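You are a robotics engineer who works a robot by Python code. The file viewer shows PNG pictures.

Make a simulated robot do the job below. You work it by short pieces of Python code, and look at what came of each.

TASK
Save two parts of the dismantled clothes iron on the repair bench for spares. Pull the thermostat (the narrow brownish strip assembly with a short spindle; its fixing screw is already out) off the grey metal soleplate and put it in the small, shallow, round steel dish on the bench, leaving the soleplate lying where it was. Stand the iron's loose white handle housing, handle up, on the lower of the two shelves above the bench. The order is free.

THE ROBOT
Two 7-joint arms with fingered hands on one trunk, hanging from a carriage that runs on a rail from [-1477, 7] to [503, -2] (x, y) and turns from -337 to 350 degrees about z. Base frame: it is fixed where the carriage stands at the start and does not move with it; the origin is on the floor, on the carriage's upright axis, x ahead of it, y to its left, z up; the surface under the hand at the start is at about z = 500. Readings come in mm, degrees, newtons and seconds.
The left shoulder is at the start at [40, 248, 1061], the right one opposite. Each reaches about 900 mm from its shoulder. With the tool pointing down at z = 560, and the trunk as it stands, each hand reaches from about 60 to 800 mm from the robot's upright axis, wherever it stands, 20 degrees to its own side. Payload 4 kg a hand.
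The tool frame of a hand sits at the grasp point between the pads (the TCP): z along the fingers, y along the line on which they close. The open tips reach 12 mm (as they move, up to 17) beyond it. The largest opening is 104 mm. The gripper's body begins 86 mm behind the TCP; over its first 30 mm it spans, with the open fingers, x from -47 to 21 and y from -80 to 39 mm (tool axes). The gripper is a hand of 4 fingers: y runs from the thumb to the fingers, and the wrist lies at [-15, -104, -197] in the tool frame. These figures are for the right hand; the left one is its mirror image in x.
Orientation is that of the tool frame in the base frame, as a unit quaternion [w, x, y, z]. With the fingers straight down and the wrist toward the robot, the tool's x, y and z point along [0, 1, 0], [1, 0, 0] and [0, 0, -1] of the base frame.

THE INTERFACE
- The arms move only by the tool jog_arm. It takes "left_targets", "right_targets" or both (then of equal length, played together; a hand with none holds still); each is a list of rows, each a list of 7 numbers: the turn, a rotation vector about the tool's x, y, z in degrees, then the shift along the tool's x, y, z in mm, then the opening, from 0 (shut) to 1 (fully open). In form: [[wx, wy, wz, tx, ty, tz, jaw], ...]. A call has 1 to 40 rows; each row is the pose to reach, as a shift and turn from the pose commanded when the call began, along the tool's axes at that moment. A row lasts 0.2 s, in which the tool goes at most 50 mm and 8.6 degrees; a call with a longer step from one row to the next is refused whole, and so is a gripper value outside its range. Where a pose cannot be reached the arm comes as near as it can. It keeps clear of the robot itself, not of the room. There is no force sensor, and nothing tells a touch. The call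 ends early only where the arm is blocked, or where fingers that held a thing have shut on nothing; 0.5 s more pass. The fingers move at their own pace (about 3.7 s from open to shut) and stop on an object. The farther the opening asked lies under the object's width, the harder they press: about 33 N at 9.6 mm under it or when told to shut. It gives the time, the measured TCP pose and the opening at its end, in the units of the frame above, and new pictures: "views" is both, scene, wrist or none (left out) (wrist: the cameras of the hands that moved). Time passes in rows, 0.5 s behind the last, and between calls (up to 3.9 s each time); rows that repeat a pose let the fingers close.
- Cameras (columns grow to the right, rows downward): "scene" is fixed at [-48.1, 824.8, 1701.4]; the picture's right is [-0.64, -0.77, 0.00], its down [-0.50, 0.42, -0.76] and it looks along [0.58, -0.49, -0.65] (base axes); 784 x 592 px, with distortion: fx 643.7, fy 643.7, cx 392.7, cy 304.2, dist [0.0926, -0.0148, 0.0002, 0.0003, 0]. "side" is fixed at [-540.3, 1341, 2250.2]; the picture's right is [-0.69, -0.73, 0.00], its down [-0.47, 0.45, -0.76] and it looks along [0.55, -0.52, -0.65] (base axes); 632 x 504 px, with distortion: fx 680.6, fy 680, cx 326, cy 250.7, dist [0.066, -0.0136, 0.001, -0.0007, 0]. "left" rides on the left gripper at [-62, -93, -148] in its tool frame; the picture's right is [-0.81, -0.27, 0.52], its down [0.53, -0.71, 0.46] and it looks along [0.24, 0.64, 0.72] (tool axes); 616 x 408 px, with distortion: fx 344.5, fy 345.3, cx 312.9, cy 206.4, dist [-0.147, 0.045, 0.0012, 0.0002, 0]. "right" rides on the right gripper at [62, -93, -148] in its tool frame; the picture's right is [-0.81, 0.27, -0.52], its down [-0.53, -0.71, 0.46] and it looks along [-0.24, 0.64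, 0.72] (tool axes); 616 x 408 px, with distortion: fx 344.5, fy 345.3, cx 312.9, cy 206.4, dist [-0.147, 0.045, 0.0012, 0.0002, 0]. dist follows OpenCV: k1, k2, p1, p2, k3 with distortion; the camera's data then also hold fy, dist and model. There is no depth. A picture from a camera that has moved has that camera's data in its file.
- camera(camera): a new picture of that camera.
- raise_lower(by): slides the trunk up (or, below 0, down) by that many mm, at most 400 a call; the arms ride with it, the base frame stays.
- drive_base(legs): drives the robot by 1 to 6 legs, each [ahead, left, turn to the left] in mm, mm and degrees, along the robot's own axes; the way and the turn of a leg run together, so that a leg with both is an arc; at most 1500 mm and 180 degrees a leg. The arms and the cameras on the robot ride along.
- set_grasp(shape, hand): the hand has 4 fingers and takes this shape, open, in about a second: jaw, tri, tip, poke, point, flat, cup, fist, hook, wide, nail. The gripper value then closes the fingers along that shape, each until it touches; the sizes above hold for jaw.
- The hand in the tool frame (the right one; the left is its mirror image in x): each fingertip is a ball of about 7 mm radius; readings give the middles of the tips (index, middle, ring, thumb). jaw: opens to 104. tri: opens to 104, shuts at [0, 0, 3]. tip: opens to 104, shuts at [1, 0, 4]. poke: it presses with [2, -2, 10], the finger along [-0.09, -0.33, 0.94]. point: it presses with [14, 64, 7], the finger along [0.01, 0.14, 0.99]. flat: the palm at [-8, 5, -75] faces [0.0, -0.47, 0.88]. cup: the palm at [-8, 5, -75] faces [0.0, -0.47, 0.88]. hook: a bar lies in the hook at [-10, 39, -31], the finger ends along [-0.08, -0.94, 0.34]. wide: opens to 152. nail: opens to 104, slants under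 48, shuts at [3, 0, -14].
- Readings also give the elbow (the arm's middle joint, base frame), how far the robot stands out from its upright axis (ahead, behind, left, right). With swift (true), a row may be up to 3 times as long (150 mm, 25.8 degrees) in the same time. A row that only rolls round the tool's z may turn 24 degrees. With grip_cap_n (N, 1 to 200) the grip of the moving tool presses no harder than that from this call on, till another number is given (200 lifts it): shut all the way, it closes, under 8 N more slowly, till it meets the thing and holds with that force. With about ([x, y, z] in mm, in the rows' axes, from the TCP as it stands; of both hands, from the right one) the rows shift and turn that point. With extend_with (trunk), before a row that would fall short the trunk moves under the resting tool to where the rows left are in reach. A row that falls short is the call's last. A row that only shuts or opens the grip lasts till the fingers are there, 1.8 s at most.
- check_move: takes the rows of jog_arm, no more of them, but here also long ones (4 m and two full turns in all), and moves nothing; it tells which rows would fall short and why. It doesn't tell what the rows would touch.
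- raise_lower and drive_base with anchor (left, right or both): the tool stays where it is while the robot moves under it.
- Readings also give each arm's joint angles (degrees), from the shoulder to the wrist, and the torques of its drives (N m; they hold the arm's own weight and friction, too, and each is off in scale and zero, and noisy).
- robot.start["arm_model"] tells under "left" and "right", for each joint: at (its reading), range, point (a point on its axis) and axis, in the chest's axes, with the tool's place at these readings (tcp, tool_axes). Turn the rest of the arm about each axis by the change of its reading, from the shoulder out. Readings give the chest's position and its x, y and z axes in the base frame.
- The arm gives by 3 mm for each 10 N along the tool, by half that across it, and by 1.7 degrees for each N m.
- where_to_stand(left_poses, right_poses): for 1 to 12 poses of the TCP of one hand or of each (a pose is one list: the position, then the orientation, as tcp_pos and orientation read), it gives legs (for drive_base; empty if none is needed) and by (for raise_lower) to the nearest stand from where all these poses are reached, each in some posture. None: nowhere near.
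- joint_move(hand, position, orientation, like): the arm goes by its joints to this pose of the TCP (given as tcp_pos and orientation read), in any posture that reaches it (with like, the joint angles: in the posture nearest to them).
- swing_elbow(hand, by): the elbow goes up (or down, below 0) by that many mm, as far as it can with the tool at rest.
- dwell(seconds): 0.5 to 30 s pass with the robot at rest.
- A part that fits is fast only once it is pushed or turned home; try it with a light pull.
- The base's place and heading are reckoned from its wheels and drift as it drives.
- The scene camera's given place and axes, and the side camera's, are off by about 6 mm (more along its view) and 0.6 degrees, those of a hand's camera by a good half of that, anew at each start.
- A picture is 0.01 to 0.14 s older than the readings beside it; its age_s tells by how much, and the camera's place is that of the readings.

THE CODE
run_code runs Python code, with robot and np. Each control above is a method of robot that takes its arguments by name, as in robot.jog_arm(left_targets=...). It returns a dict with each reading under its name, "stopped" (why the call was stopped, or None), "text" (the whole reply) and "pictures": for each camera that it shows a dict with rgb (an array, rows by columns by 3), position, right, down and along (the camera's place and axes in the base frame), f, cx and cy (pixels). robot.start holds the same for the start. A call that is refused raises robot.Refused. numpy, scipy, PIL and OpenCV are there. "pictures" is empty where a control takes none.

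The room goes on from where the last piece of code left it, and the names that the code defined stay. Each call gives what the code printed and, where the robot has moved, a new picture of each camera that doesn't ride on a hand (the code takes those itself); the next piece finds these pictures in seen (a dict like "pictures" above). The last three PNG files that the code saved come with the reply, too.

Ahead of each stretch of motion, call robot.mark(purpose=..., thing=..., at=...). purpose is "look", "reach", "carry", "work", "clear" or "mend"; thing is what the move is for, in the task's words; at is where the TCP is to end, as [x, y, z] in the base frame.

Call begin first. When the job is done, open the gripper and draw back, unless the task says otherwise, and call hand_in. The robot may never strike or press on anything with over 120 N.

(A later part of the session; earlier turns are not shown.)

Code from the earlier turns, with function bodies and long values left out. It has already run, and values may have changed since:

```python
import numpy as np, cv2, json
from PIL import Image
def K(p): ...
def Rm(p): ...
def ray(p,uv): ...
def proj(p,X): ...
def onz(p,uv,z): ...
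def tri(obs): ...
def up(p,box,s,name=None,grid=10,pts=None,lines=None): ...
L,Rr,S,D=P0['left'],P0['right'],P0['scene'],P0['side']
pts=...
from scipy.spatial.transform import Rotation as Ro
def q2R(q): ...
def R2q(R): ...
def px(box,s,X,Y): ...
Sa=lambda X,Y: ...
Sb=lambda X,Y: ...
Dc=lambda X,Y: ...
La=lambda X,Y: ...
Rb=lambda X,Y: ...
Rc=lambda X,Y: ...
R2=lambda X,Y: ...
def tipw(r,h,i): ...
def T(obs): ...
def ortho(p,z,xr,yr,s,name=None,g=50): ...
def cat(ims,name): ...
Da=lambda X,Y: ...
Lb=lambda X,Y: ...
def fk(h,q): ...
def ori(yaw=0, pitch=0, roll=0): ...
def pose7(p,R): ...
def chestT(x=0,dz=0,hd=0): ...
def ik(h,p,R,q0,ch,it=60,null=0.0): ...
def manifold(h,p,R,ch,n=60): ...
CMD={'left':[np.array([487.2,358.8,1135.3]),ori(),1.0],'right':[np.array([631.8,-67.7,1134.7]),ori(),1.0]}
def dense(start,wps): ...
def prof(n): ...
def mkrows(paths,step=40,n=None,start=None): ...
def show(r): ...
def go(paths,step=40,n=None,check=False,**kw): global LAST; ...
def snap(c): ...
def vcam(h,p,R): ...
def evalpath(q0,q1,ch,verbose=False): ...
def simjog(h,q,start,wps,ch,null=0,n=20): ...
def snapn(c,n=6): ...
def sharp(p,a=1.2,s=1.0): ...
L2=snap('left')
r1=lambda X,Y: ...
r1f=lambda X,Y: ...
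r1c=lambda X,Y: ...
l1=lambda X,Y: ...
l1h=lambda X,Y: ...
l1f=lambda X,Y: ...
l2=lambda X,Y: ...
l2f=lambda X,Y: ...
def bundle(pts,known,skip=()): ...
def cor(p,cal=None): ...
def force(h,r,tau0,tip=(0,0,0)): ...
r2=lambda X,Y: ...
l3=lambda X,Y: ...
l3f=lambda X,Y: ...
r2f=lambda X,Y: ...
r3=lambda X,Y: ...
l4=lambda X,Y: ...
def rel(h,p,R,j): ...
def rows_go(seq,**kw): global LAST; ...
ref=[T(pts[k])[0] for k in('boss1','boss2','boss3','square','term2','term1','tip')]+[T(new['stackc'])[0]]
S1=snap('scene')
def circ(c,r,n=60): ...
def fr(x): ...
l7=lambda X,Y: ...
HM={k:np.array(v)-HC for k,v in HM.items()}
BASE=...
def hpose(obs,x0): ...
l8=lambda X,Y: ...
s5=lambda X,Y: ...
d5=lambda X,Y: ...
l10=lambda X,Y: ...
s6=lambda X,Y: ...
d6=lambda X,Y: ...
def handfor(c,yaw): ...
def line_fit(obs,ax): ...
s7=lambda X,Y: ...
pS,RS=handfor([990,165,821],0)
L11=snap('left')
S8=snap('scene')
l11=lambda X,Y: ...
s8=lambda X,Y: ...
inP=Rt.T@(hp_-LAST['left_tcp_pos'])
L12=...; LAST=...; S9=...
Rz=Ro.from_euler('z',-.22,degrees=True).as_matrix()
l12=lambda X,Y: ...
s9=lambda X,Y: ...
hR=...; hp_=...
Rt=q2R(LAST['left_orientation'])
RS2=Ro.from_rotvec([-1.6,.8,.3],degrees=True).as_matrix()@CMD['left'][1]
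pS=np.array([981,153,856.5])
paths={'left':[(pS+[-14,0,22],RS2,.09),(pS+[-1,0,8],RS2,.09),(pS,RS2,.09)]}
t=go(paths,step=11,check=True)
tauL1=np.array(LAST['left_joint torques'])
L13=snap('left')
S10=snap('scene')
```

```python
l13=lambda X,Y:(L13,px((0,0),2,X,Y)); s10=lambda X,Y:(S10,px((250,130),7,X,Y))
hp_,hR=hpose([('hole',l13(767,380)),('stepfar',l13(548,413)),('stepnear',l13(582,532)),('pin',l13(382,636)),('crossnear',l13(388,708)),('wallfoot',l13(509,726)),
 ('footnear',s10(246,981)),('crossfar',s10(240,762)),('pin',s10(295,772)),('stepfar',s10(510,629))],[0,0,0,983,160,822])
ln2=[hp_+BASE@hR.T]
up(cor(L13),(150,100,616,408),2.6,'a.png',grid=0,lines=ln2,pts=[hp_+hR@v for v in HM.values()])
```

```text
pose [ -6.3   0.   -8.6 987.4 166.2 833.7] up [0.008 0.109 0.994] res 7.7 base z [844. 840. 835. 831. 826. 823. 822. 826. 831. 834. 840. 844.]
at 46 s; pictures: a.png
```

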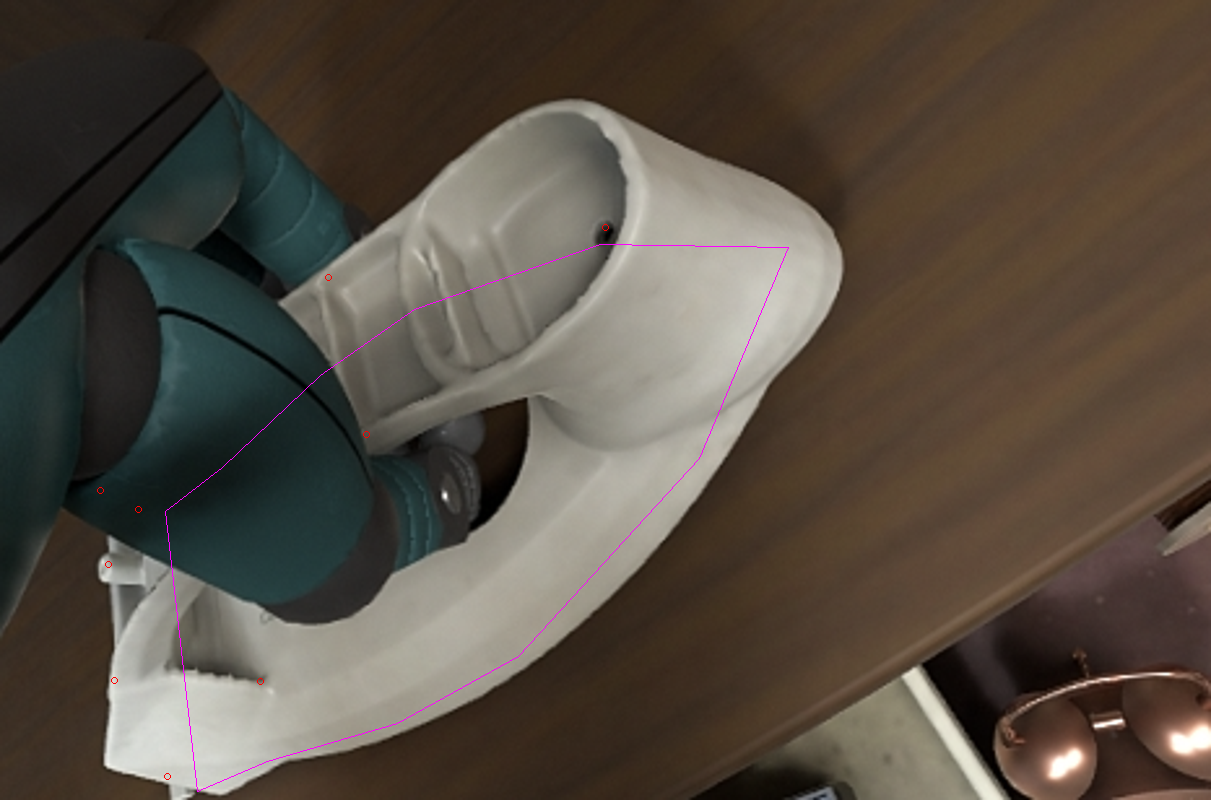

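```python
robot.mark(purpose='carry',thing='white handle housing',at=(pS-[0,0,4]).tolist())
seq=[(pS-[0,0,d],RS2,j) for d,j in [(1.5,.09),(3,.125),(4,.16),(4.3,.195),(4.5,.23),(4.3,.27),(4,.32),(3.5,.37),(3,.42),(2,.47),(1,.52),(0,.57)]]
r=rows_go({'left':seq}); print(force('left',r,tauL1))
L14=snap('left'); up(L14,(0,0,616,408),2,'a.png',grid=0)
S11=snap('scene'); up(cor(S11),(250,130,400,290),7,'b.png')
```

```text
stopped: None t 50.0
left [981.7, 152.4, 855.6] err [ 0.7 -0.6 -0.9] [ 0.1 -0.   0.1] open 58.5 q [59.8, 18.4, -45.3, 72.4, 27.7, -82.1, 27.0] elbow [597.1, 326.9, 963.7] 
    tips [[-5.7, 37.0, 4.6], [11.0, 35.6, 4.3], [27.9, 37.3, 0.5], [0.5, -36.9, 3.4]] tau [14.36, -0.76, 6.53, 3.94, -0.59, 0.9, 0.01]
right [638.2, -218.3, 745.6] err [ 2.2 -0.3  0.6] [-0.2  0.1  0.1] open 20.3 q [65.5, 72.8, -101.6, 143.1, -161.4, 70.1, -93.2] elbow [423.0, -549.8, 1042.4] 
    tips [[0.7, 16.4, 4.4], [-9.1, -4.7, -48.5], [-25.5, -7.0, -56.1], [-0.2, -17.8, 3.0]] tau [8.8, 3.09, 8.32, 3.03, -0.53, -0.11, 0.06]
[272.3, -0.8, 1101.7] [271.9, 2.3, 0.0]
[0.2 1.4 0.2]
at 50 s; pictures: scene, side, a.png, b.png
```

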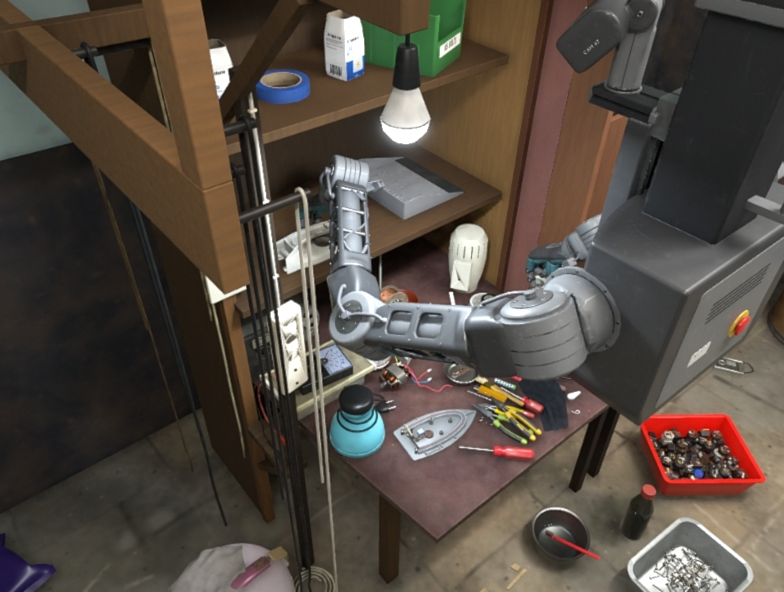

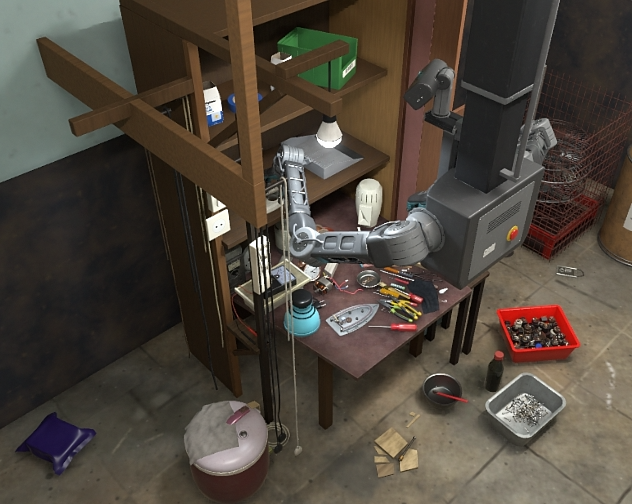

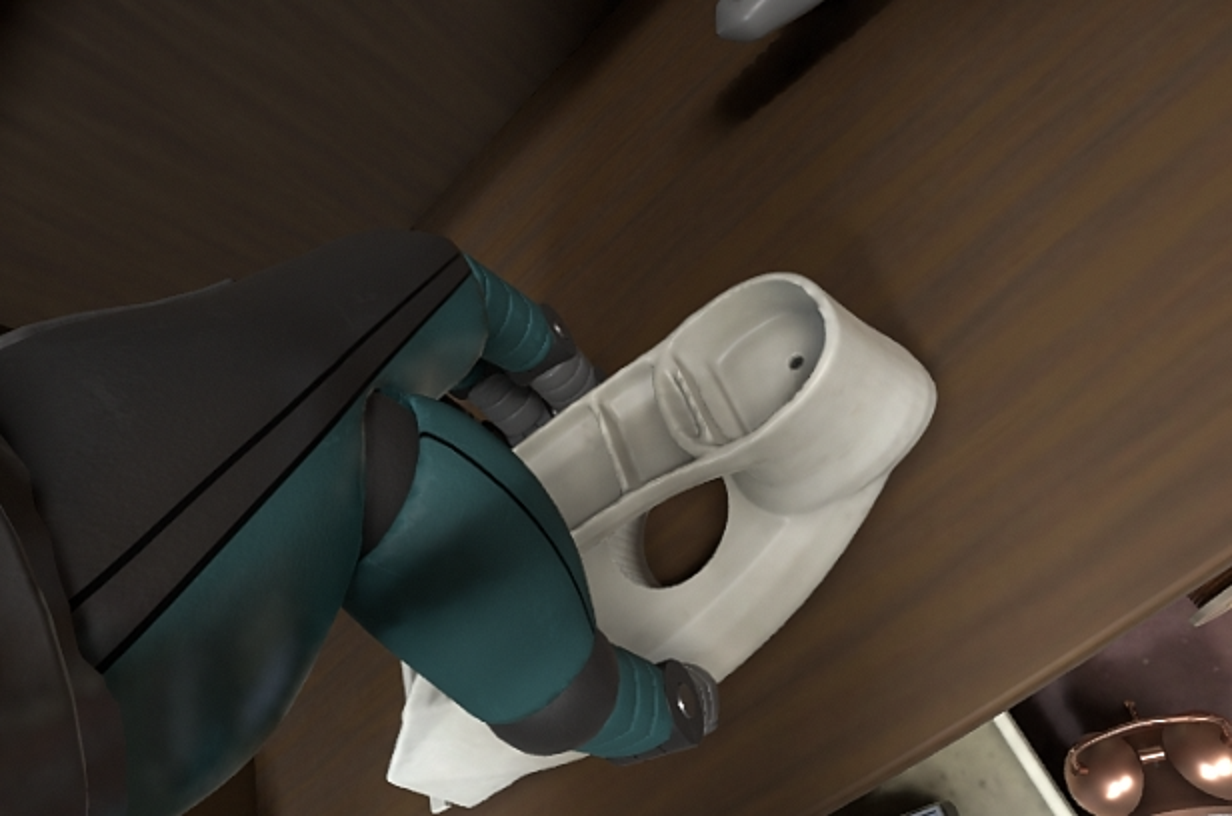

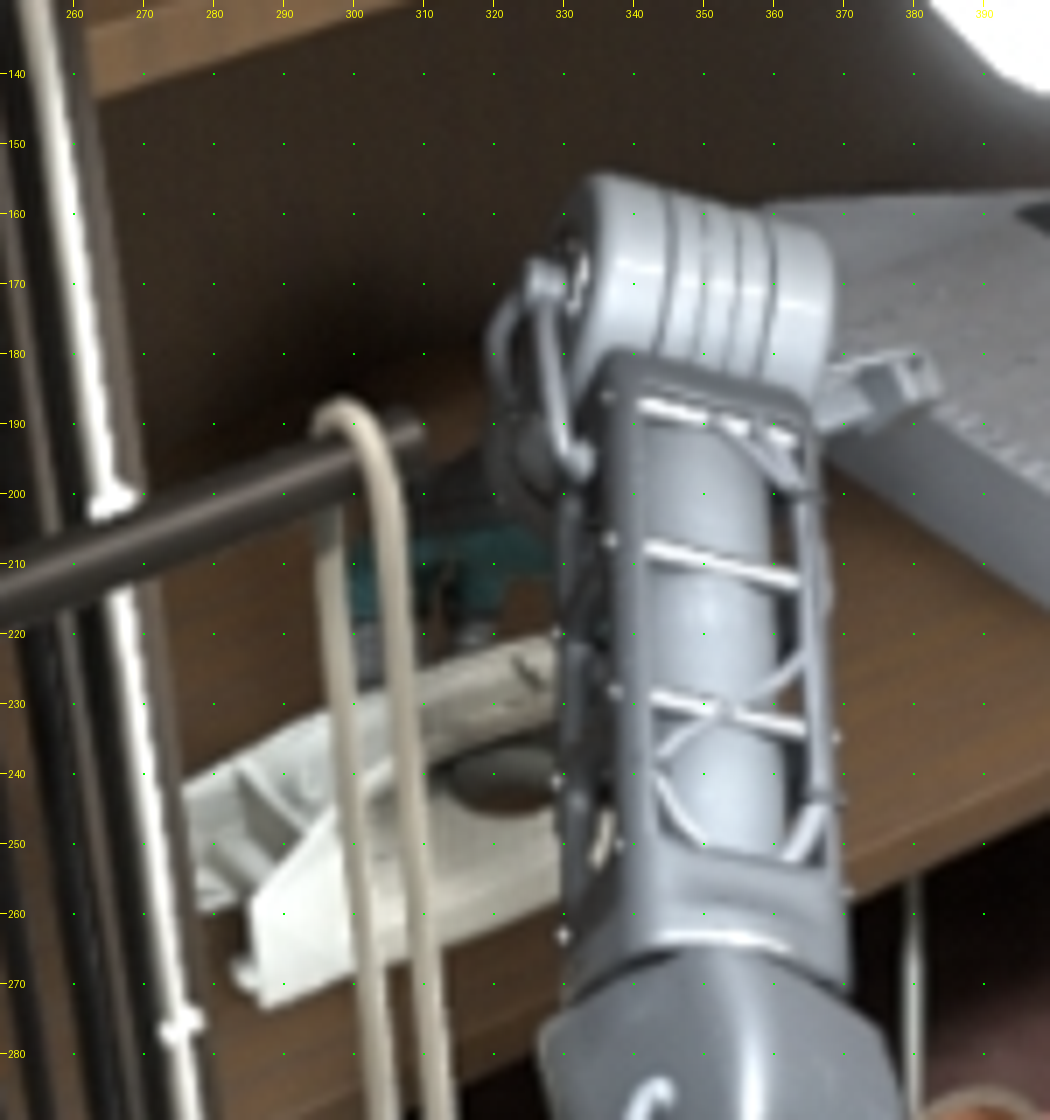

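```python
l14=lambda X,Y:(L14,px((0,0),2,X,Y))
S11o=dict(S11); S11o['position']=S11['position']-np.array([4,1.3,0]); s11=lambda X,Y:(S11o,px((250,130),7,X,Y))
hp_,hR=hpose([('hole',l14(796,362)),('stepfar',l14(594,398)),('stepnear',l14(631,497)),
 ('footnear',s11(243,973)),('crossfar',s11(238,763)),('crossnear',s11(312,835)),('stepfar',s11(512,648)),('stepnear',s11(556,703))],[0,0,-7,987,160,822])
for i in range(4): print((hR.T@(tipw(LAST,'left',i)-hp_)).round(1))
Rout=Ro.from_rotvec([0,-7,0],degrees=True).as_matrix()@Ro.from_rotvec([-3,0,0],degrees=True).as_matrix()@RS2
paths={'left':[(pS+[3,0,12],RS2,.68),(pS+[0,0,40],Rout,.72),(pS+[-40,0,52],Rout,.72),(pS+[-85,-8,52],Rout,.72)]}
go(paths,step=16,check=True)
for q,e,el,w,p in simjog('left',LAST['left_joint angles'],CMD['left'],paths['left'],chestT(272.5,40),n=12): 
    x,Rx,P,A=fk('left',q); print(p.round(),'elbow',el.round(),'wrist',w.round(),'to upper shelf',np.hypot(948-w[0],1141-w[2]).round(),'tip bottom',round(p[2]+(Rx@[-6,44,4.6])[2]-7))
```

```text
pose [  0.5   1.7  -4.1 991.7 167.2 823.4] up [ 0.029 -0.011  1.   ] res 1.0 base z [823. 822. 822. 822. 823. 823. 825. 825. 825. 825. 824. 823.]
[ 27.  -20.2  26.1]
[25.6 -3.7 28.3]
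[27.3 12.7 34. ]
[-46.9 -14.5  29.4]
16 every row is in reach
left fingertips at the last pose, as now bent (base frame): [[932.0, 136.0, 906.0], [932.0, 153.0, 907.0], [934.0, 170.0, 912.0], [859.0, 148.0, 902.0]]
[981. 153. 856.] elbow [596. 328. 963.] wrist [ 886.  151. 1059.] to upper shelf 103.0 tip bottom 842
[984. 153. 869.] elbow [600. 326. 969.] wrist [ 889.  151. 1072.] to upper shelf 91.0 tip bottom 855
[984. 153. 879.] elbow [598. 330. 969.] wrist [ 883.  154. 1079.] to upper shelf 90.0 tip bottom 866
[983. 153. 888.] elbow [593. 339. 964.] wrist [ 872.  158. 1082.] to upper shelf 96.0 tip bottom 877
[982. 153. 894.] elbow [589. 346. 960.] wrist [ 863.  161. 1084.] to upper shelf 102.0 tip bottom 886
[977. 153. 899.] elbow [588. 348. 960.] wrist [ 858.  162. 1089.] to upper shelf 104.0 tip bottom 891
[965. 153. 904.] elbow [584. 355. 957.] wrist [ 846.  162. 1094.] to upper shelf 113.0 tip bottom 896
[949. 153. 908.] elbow [578. 363. 953.] wrist [ 830.  162. 1097.] to upper shelf 126.0 tip bottom 899
[935. 153. 909.] elbow [573. 369. 948.] wrist [ 816.  162. 1098.] to upper shelf 139.0 tip bottom 900
[922. 151. 909.] elbow [568. 374. 944.] wrist [ 803.  160. 1098.] to upper shelf 151.0 tip bottom 900
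[909. 148. 909.] elbow [564. 378. 941.] wrist [ 790.  157. 1098.] to upper shelf 164.0 tip bottom 900
[896. 145. 908.] elbow [560. 381. 937.] wrist [ 777.  154. 1098.] to upper shelf 177.0 tip bottom 900
at 50 s; pictures: scene, side
```

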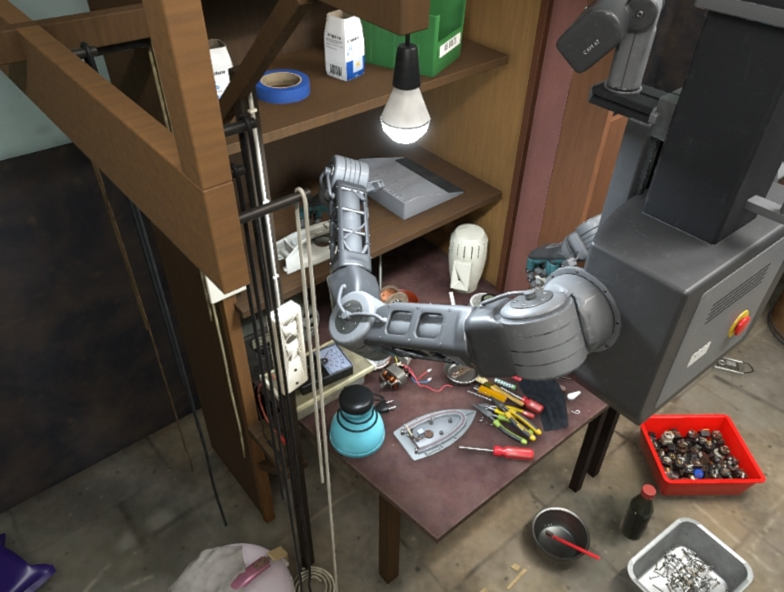

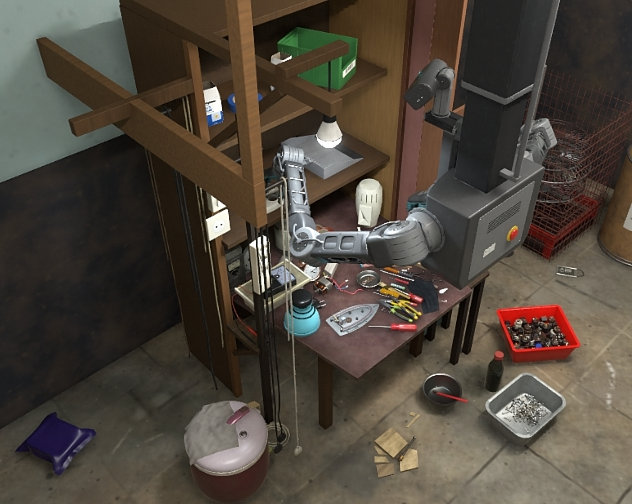

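```python
Rout=Ro.from_rotvec([0,-6,0],degrees=True).as_matrix()@RS2
paths={'left':[(pS+[6,0,7],RS2,.67),(pS+[5,-2,36],Rout,.74),(pS+[-14,-10,52],Rout,.74)]}
t=go(paths,step=14,check=True)
if 'every row' in t:
    robot.mark(purpose='clear',thing='white handle housing',at=(pS+[-14,-10,52]).tolist())
    r=go(paths,step=14); print(r['stands out'],[tipw(r,'left',i).round() for i in range(4)])
    if not r['stopped'] and r['stands out'][2]<455 and min(tipw(r,'left',i)[2] for i in range(3))>896:
        robot.mark(purpose='clear',thing='white handle housing',at=(pS+[-234,-10,52]).tolist())
        r=robot.drive_base(legs=[[-220,0,0]]); LAST=r
        for h in CMD: CMD[h][0]=CMD[h][0]+[-220,0,0]
        show(r)
L15=snap('left'); up(L15,(0,0,616,408),2,'a.png',grid=0)
S12=snap('scene'); up(cor(S12),(230,130,430,330),5.5,'b.png',grid=0)
dd=np.abs(cv2.GaussianBlur(S12['rgb'].astype(float),(0,0),1)-cv2.GaussianBlur(S1['rgb'].astype(float),(0,0),1)).max(2)
d0=np.abs(cv2.GaussianBlur(S12['rgb'].astype(float),(0,0),1)-cv2.GaussianBlur(S['rgb'].astype(float),(0,0),1)).max(2)
Image.fromarray(np.clip(np.hstack([d0,dd])*4,0,255).astype(np.uint8)).save('c.png')
```

```text
10 every row is in reach
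left fingertips at the last pose, as now bent (base frame): [[1003.0, 135.0, 905.0], [1003.0, 152.0, 907.0], [1005.0, 168.0, 913.0], [930.0, 146.0, 902.0]]
stopped: None t 52.4
left [967.5, 142.4, 907.5] err [ 0.5 -0.6 -1. ] [-0.1 -0.1  0. ] open 76.1 q [59.7, 20.6, -44.2, 82.7, 25.4, -85.6, 30.4] elbow [592.8, 340.2, 962.8] 
    tips [[-6.0, 43.9, 3.8], [12.1, 44.9, 3.6], [27.7, 45.8, -0.1], [-0.4, -46.4, 3.0]] tau [13.66, 0.44, 7.17, 3.66, -0.66, 0.88, 0.04]
right [638.2, -218.2, 745.6] err [ 2.2 -0.2  0.6] [-0.2  0.1  0.1] open 20.3 q [65.5, 72.8, -101.6, 143.1, -161.4, 70.0, -93.2] elbow [423.0, -549.8, 1042.4] 
    tips [[0.7, 16.4, 4.4], [-9.1, -4.7, -48.5], [-25.5, -7.0, -56.1], [-0.2, -17.8, 3.0]] tau [8.6, 2.92, 8.44, 3.21, -0.47, -0.08, 0.05]
[272.3, -0.8, 1101.7] [271.9, 2.3, 0.0]
[765.0, 94.0, 424.0, 615.0] [array([1011.,  134.,  906.]), array([1013.,  152.,  908.]), array([1015.,  167.,  914.]), array([921., 146., 902.])]
stopped: None t 54.5
left [744.6, 142.8, 906.1] err [-2.4 -0.2 -2.4] [-0.1  0.1  0. ] open 76.1 q [59.7, 20.6, -44.2, 82.6, 25.4, -85.6, 30.3] elbow [374.0, 341.4, 965.0] 
    tips [[-6.0, 43.9, 3.8], [11.9, 44.7, 4.1], [27.7, 45.8, -0.1], [-0.4, -46.4, 3.0]] tau [13.79, -0.28, 7.03, 3.92, -0.73, 0.99, 0.05]
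right [414.0, -217.6, 745.9] err [-2.   0.4  0.9] [-0.2  0.1 -0.1] open 20.3 q [65.5, 72.8, -101.6, 143.1, -161.4, 70.0, -93.2] elbow [199.0, -549.9, 1044.0] 
    tips [[0.7, 16.4, 4.4], [-9.1, -4.7, -48.5], [-25.5, -7.0, -56.1], [-0.2, -17.8, 3.0]] tau [8.82, 3.28, 8.51, 3.34, -0.59, -0.02, 0.11]
[49.7, 0.0, 1101.2] [49.6, -3.7, -0.4]
at 54 s; pictures: scene, side, a.png, b.png, c.png
```

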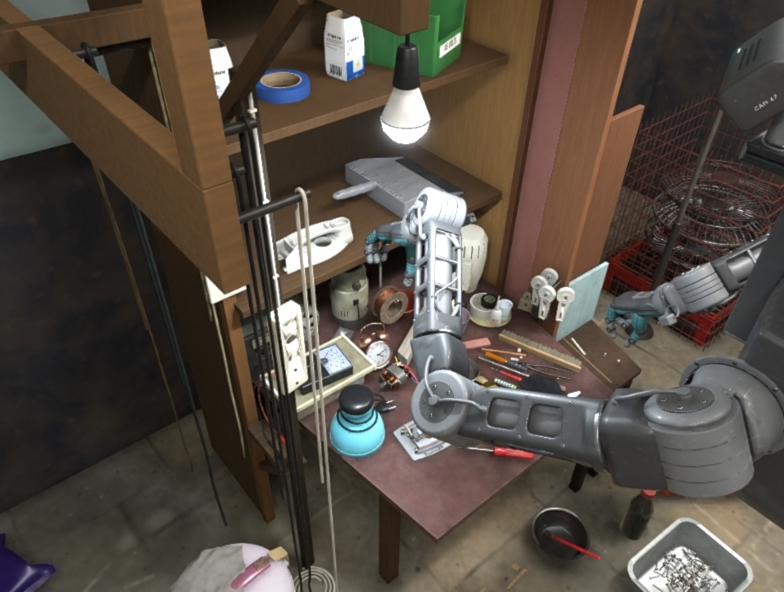

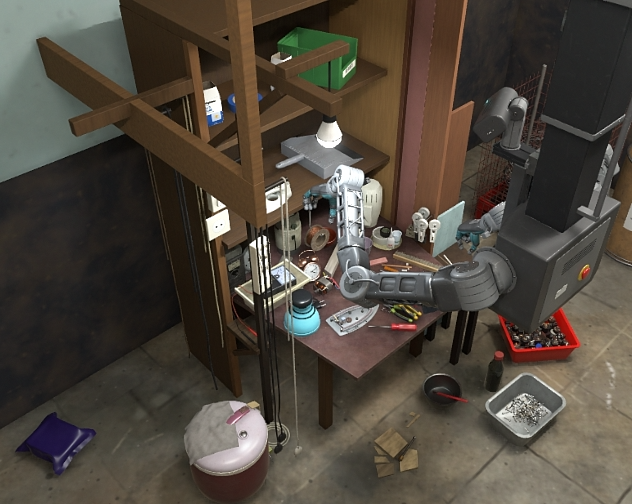

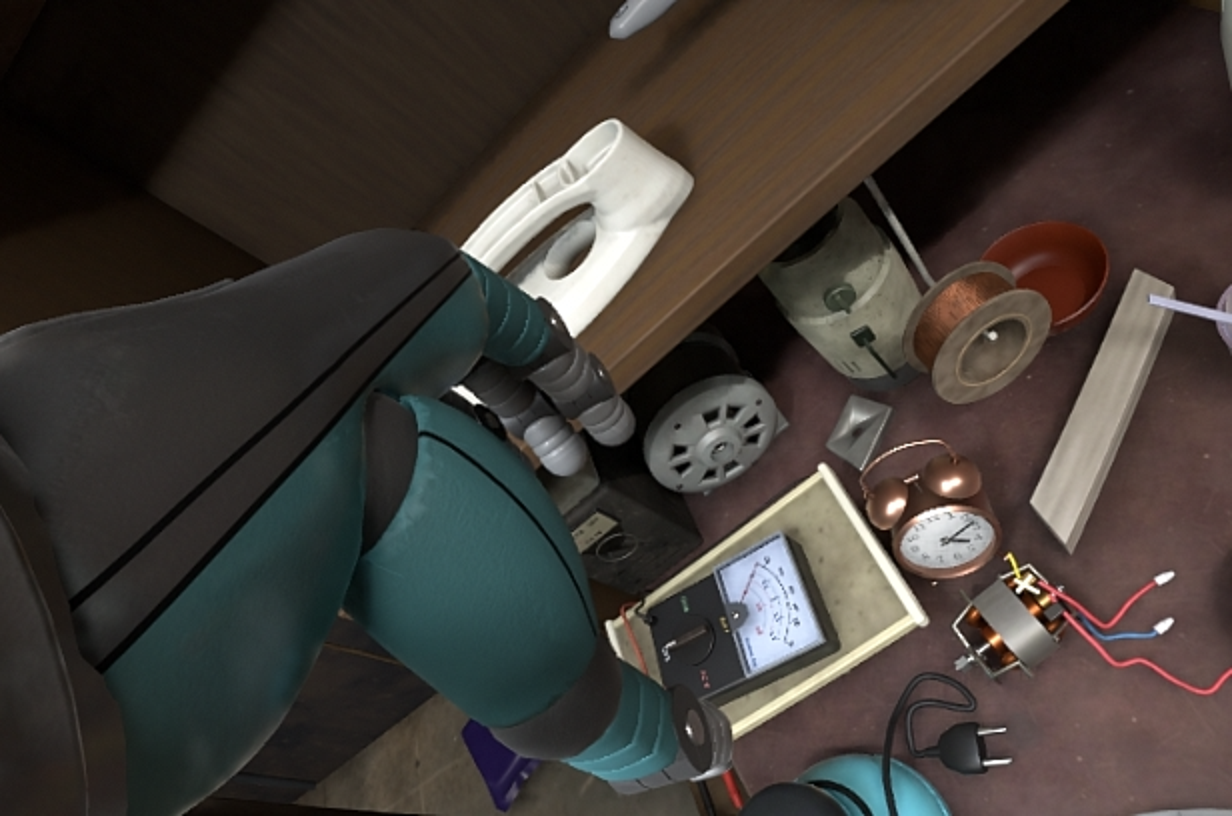

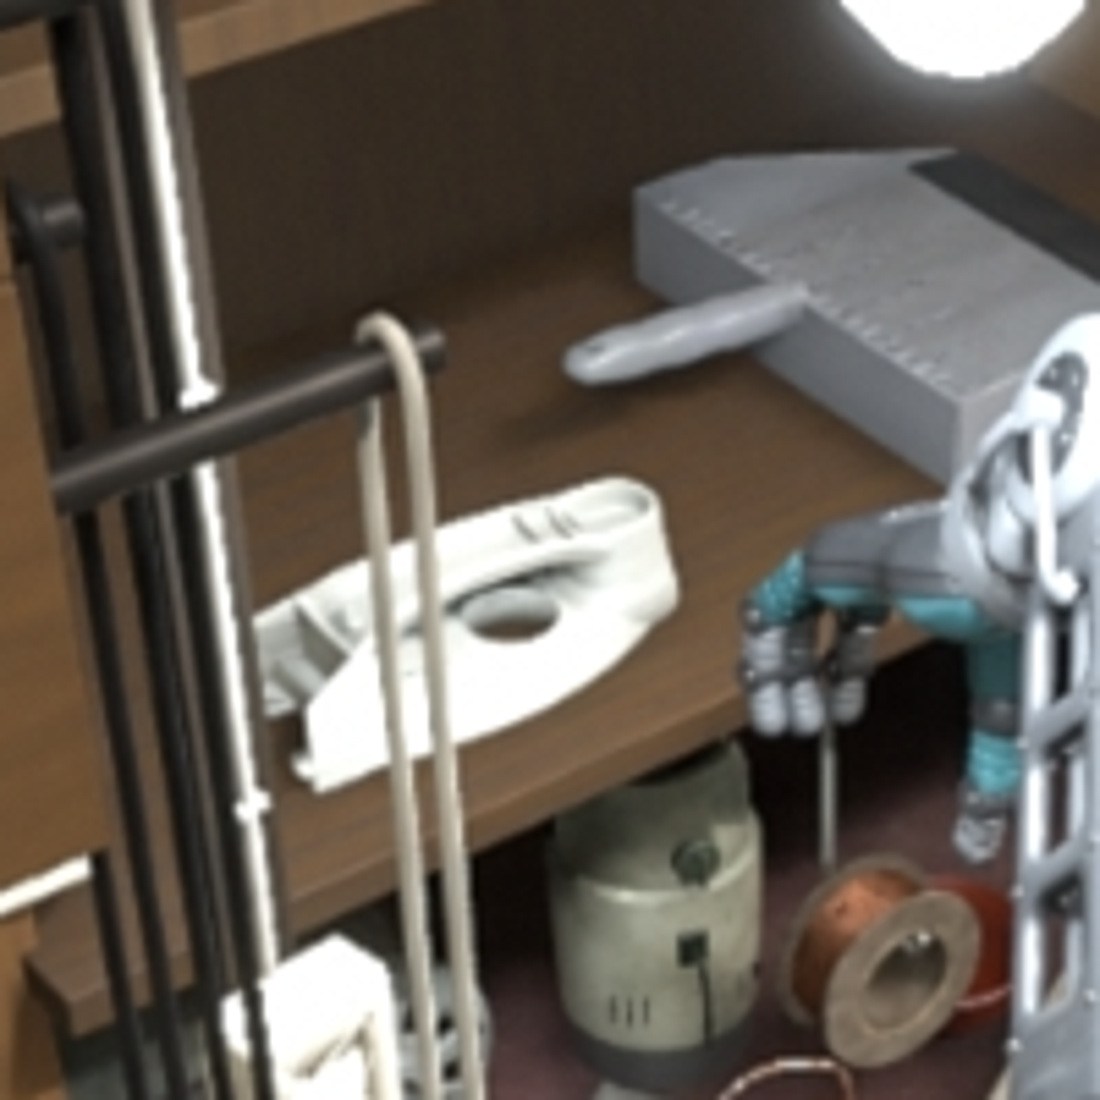

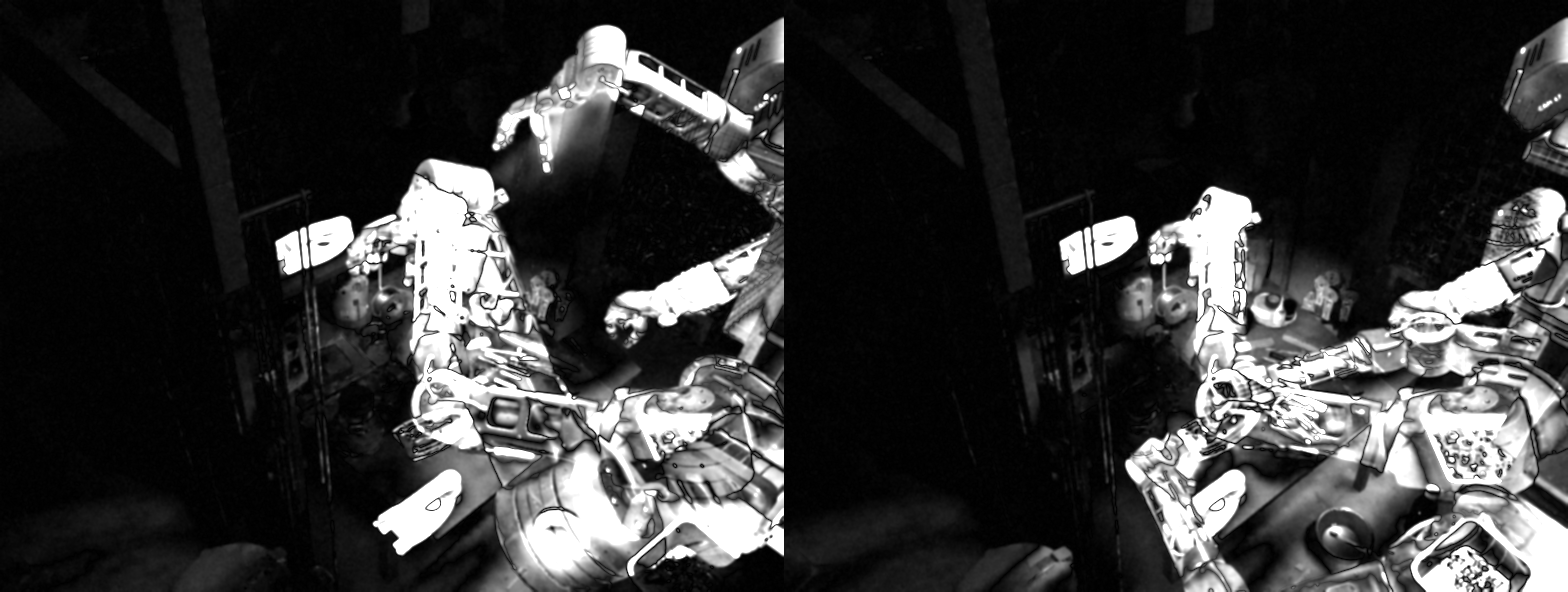

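```python
R9=snap('right'); up(R9,(0,0,616,408),2,'a.png',grid=0)
u=proj(cor(R9),[680,0,505])[0].astype(int); x0=max(0,u[0]-110); y0=max(0,u[1]-60)
up(cor(R9),(x0,y0,x0+200,y0+130),6,'b.png',grid=0,pts=ref[:7])
```

```text
at 54 s; pictures: a.png, b.png
```

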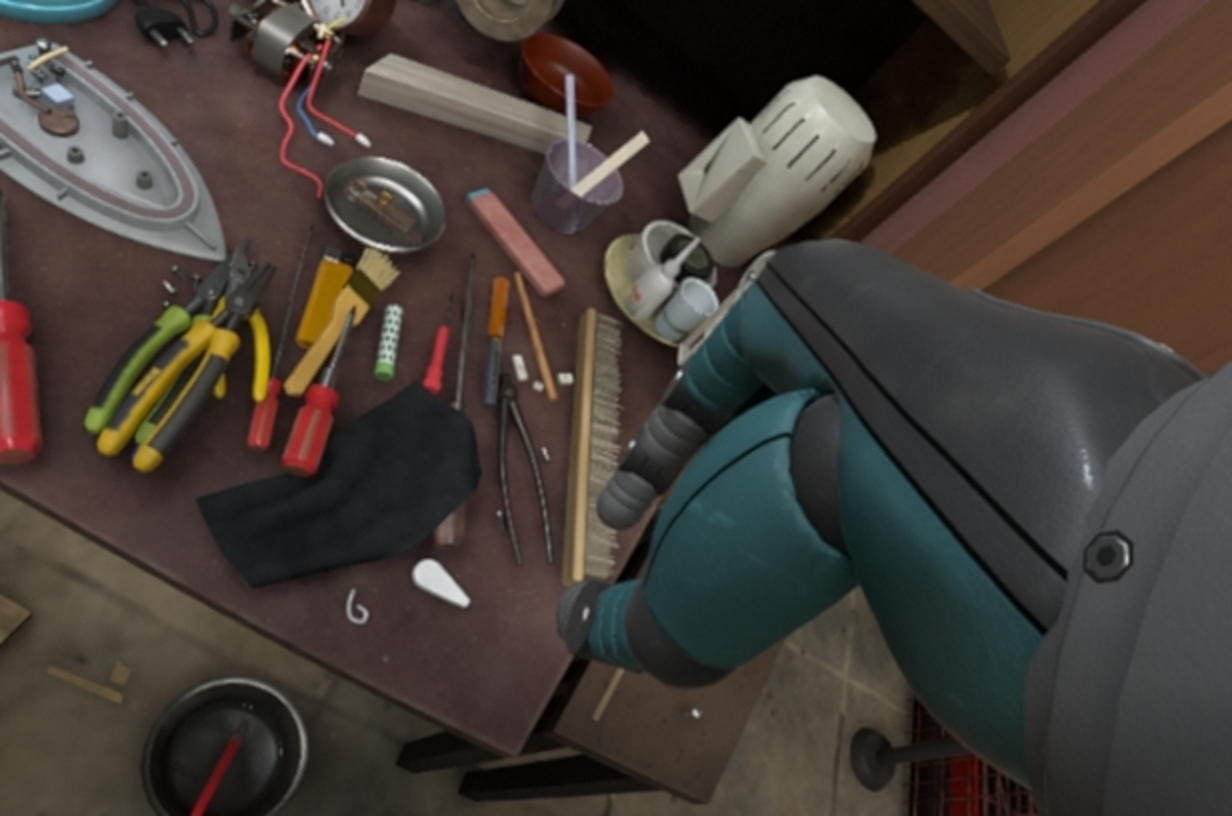

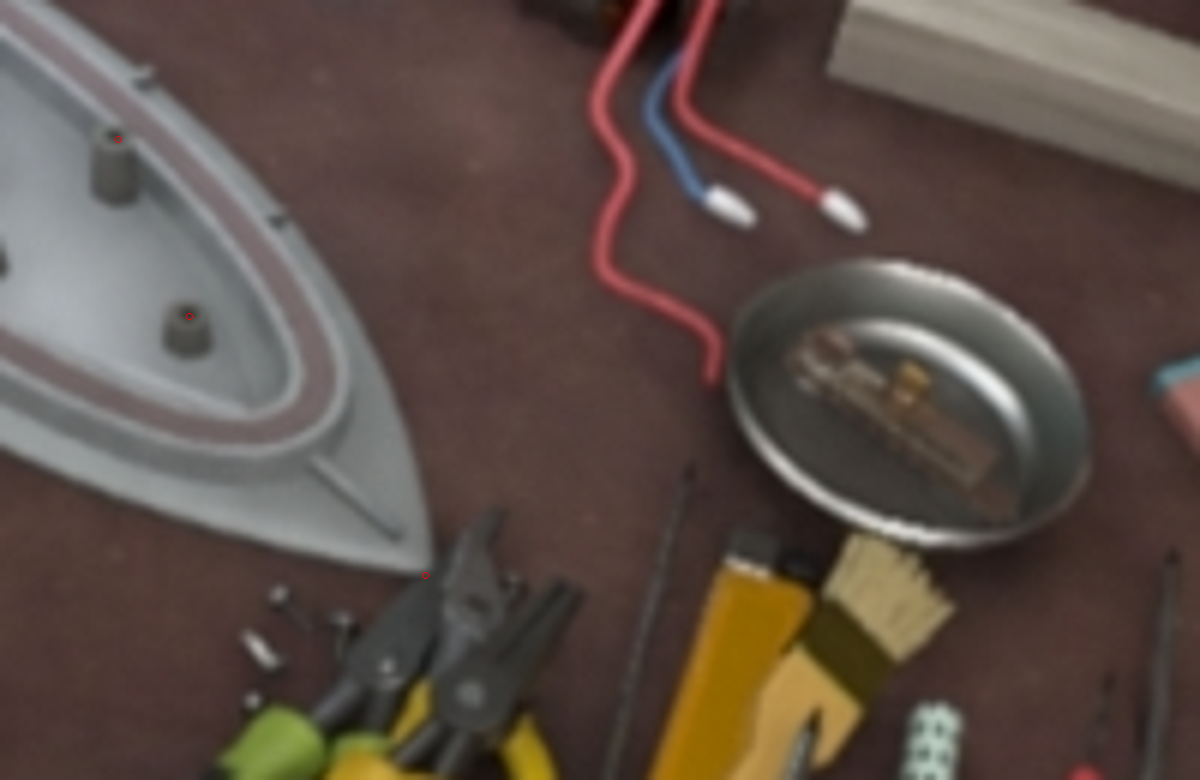

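Request:
hand_in()

```text
Handed in.
```

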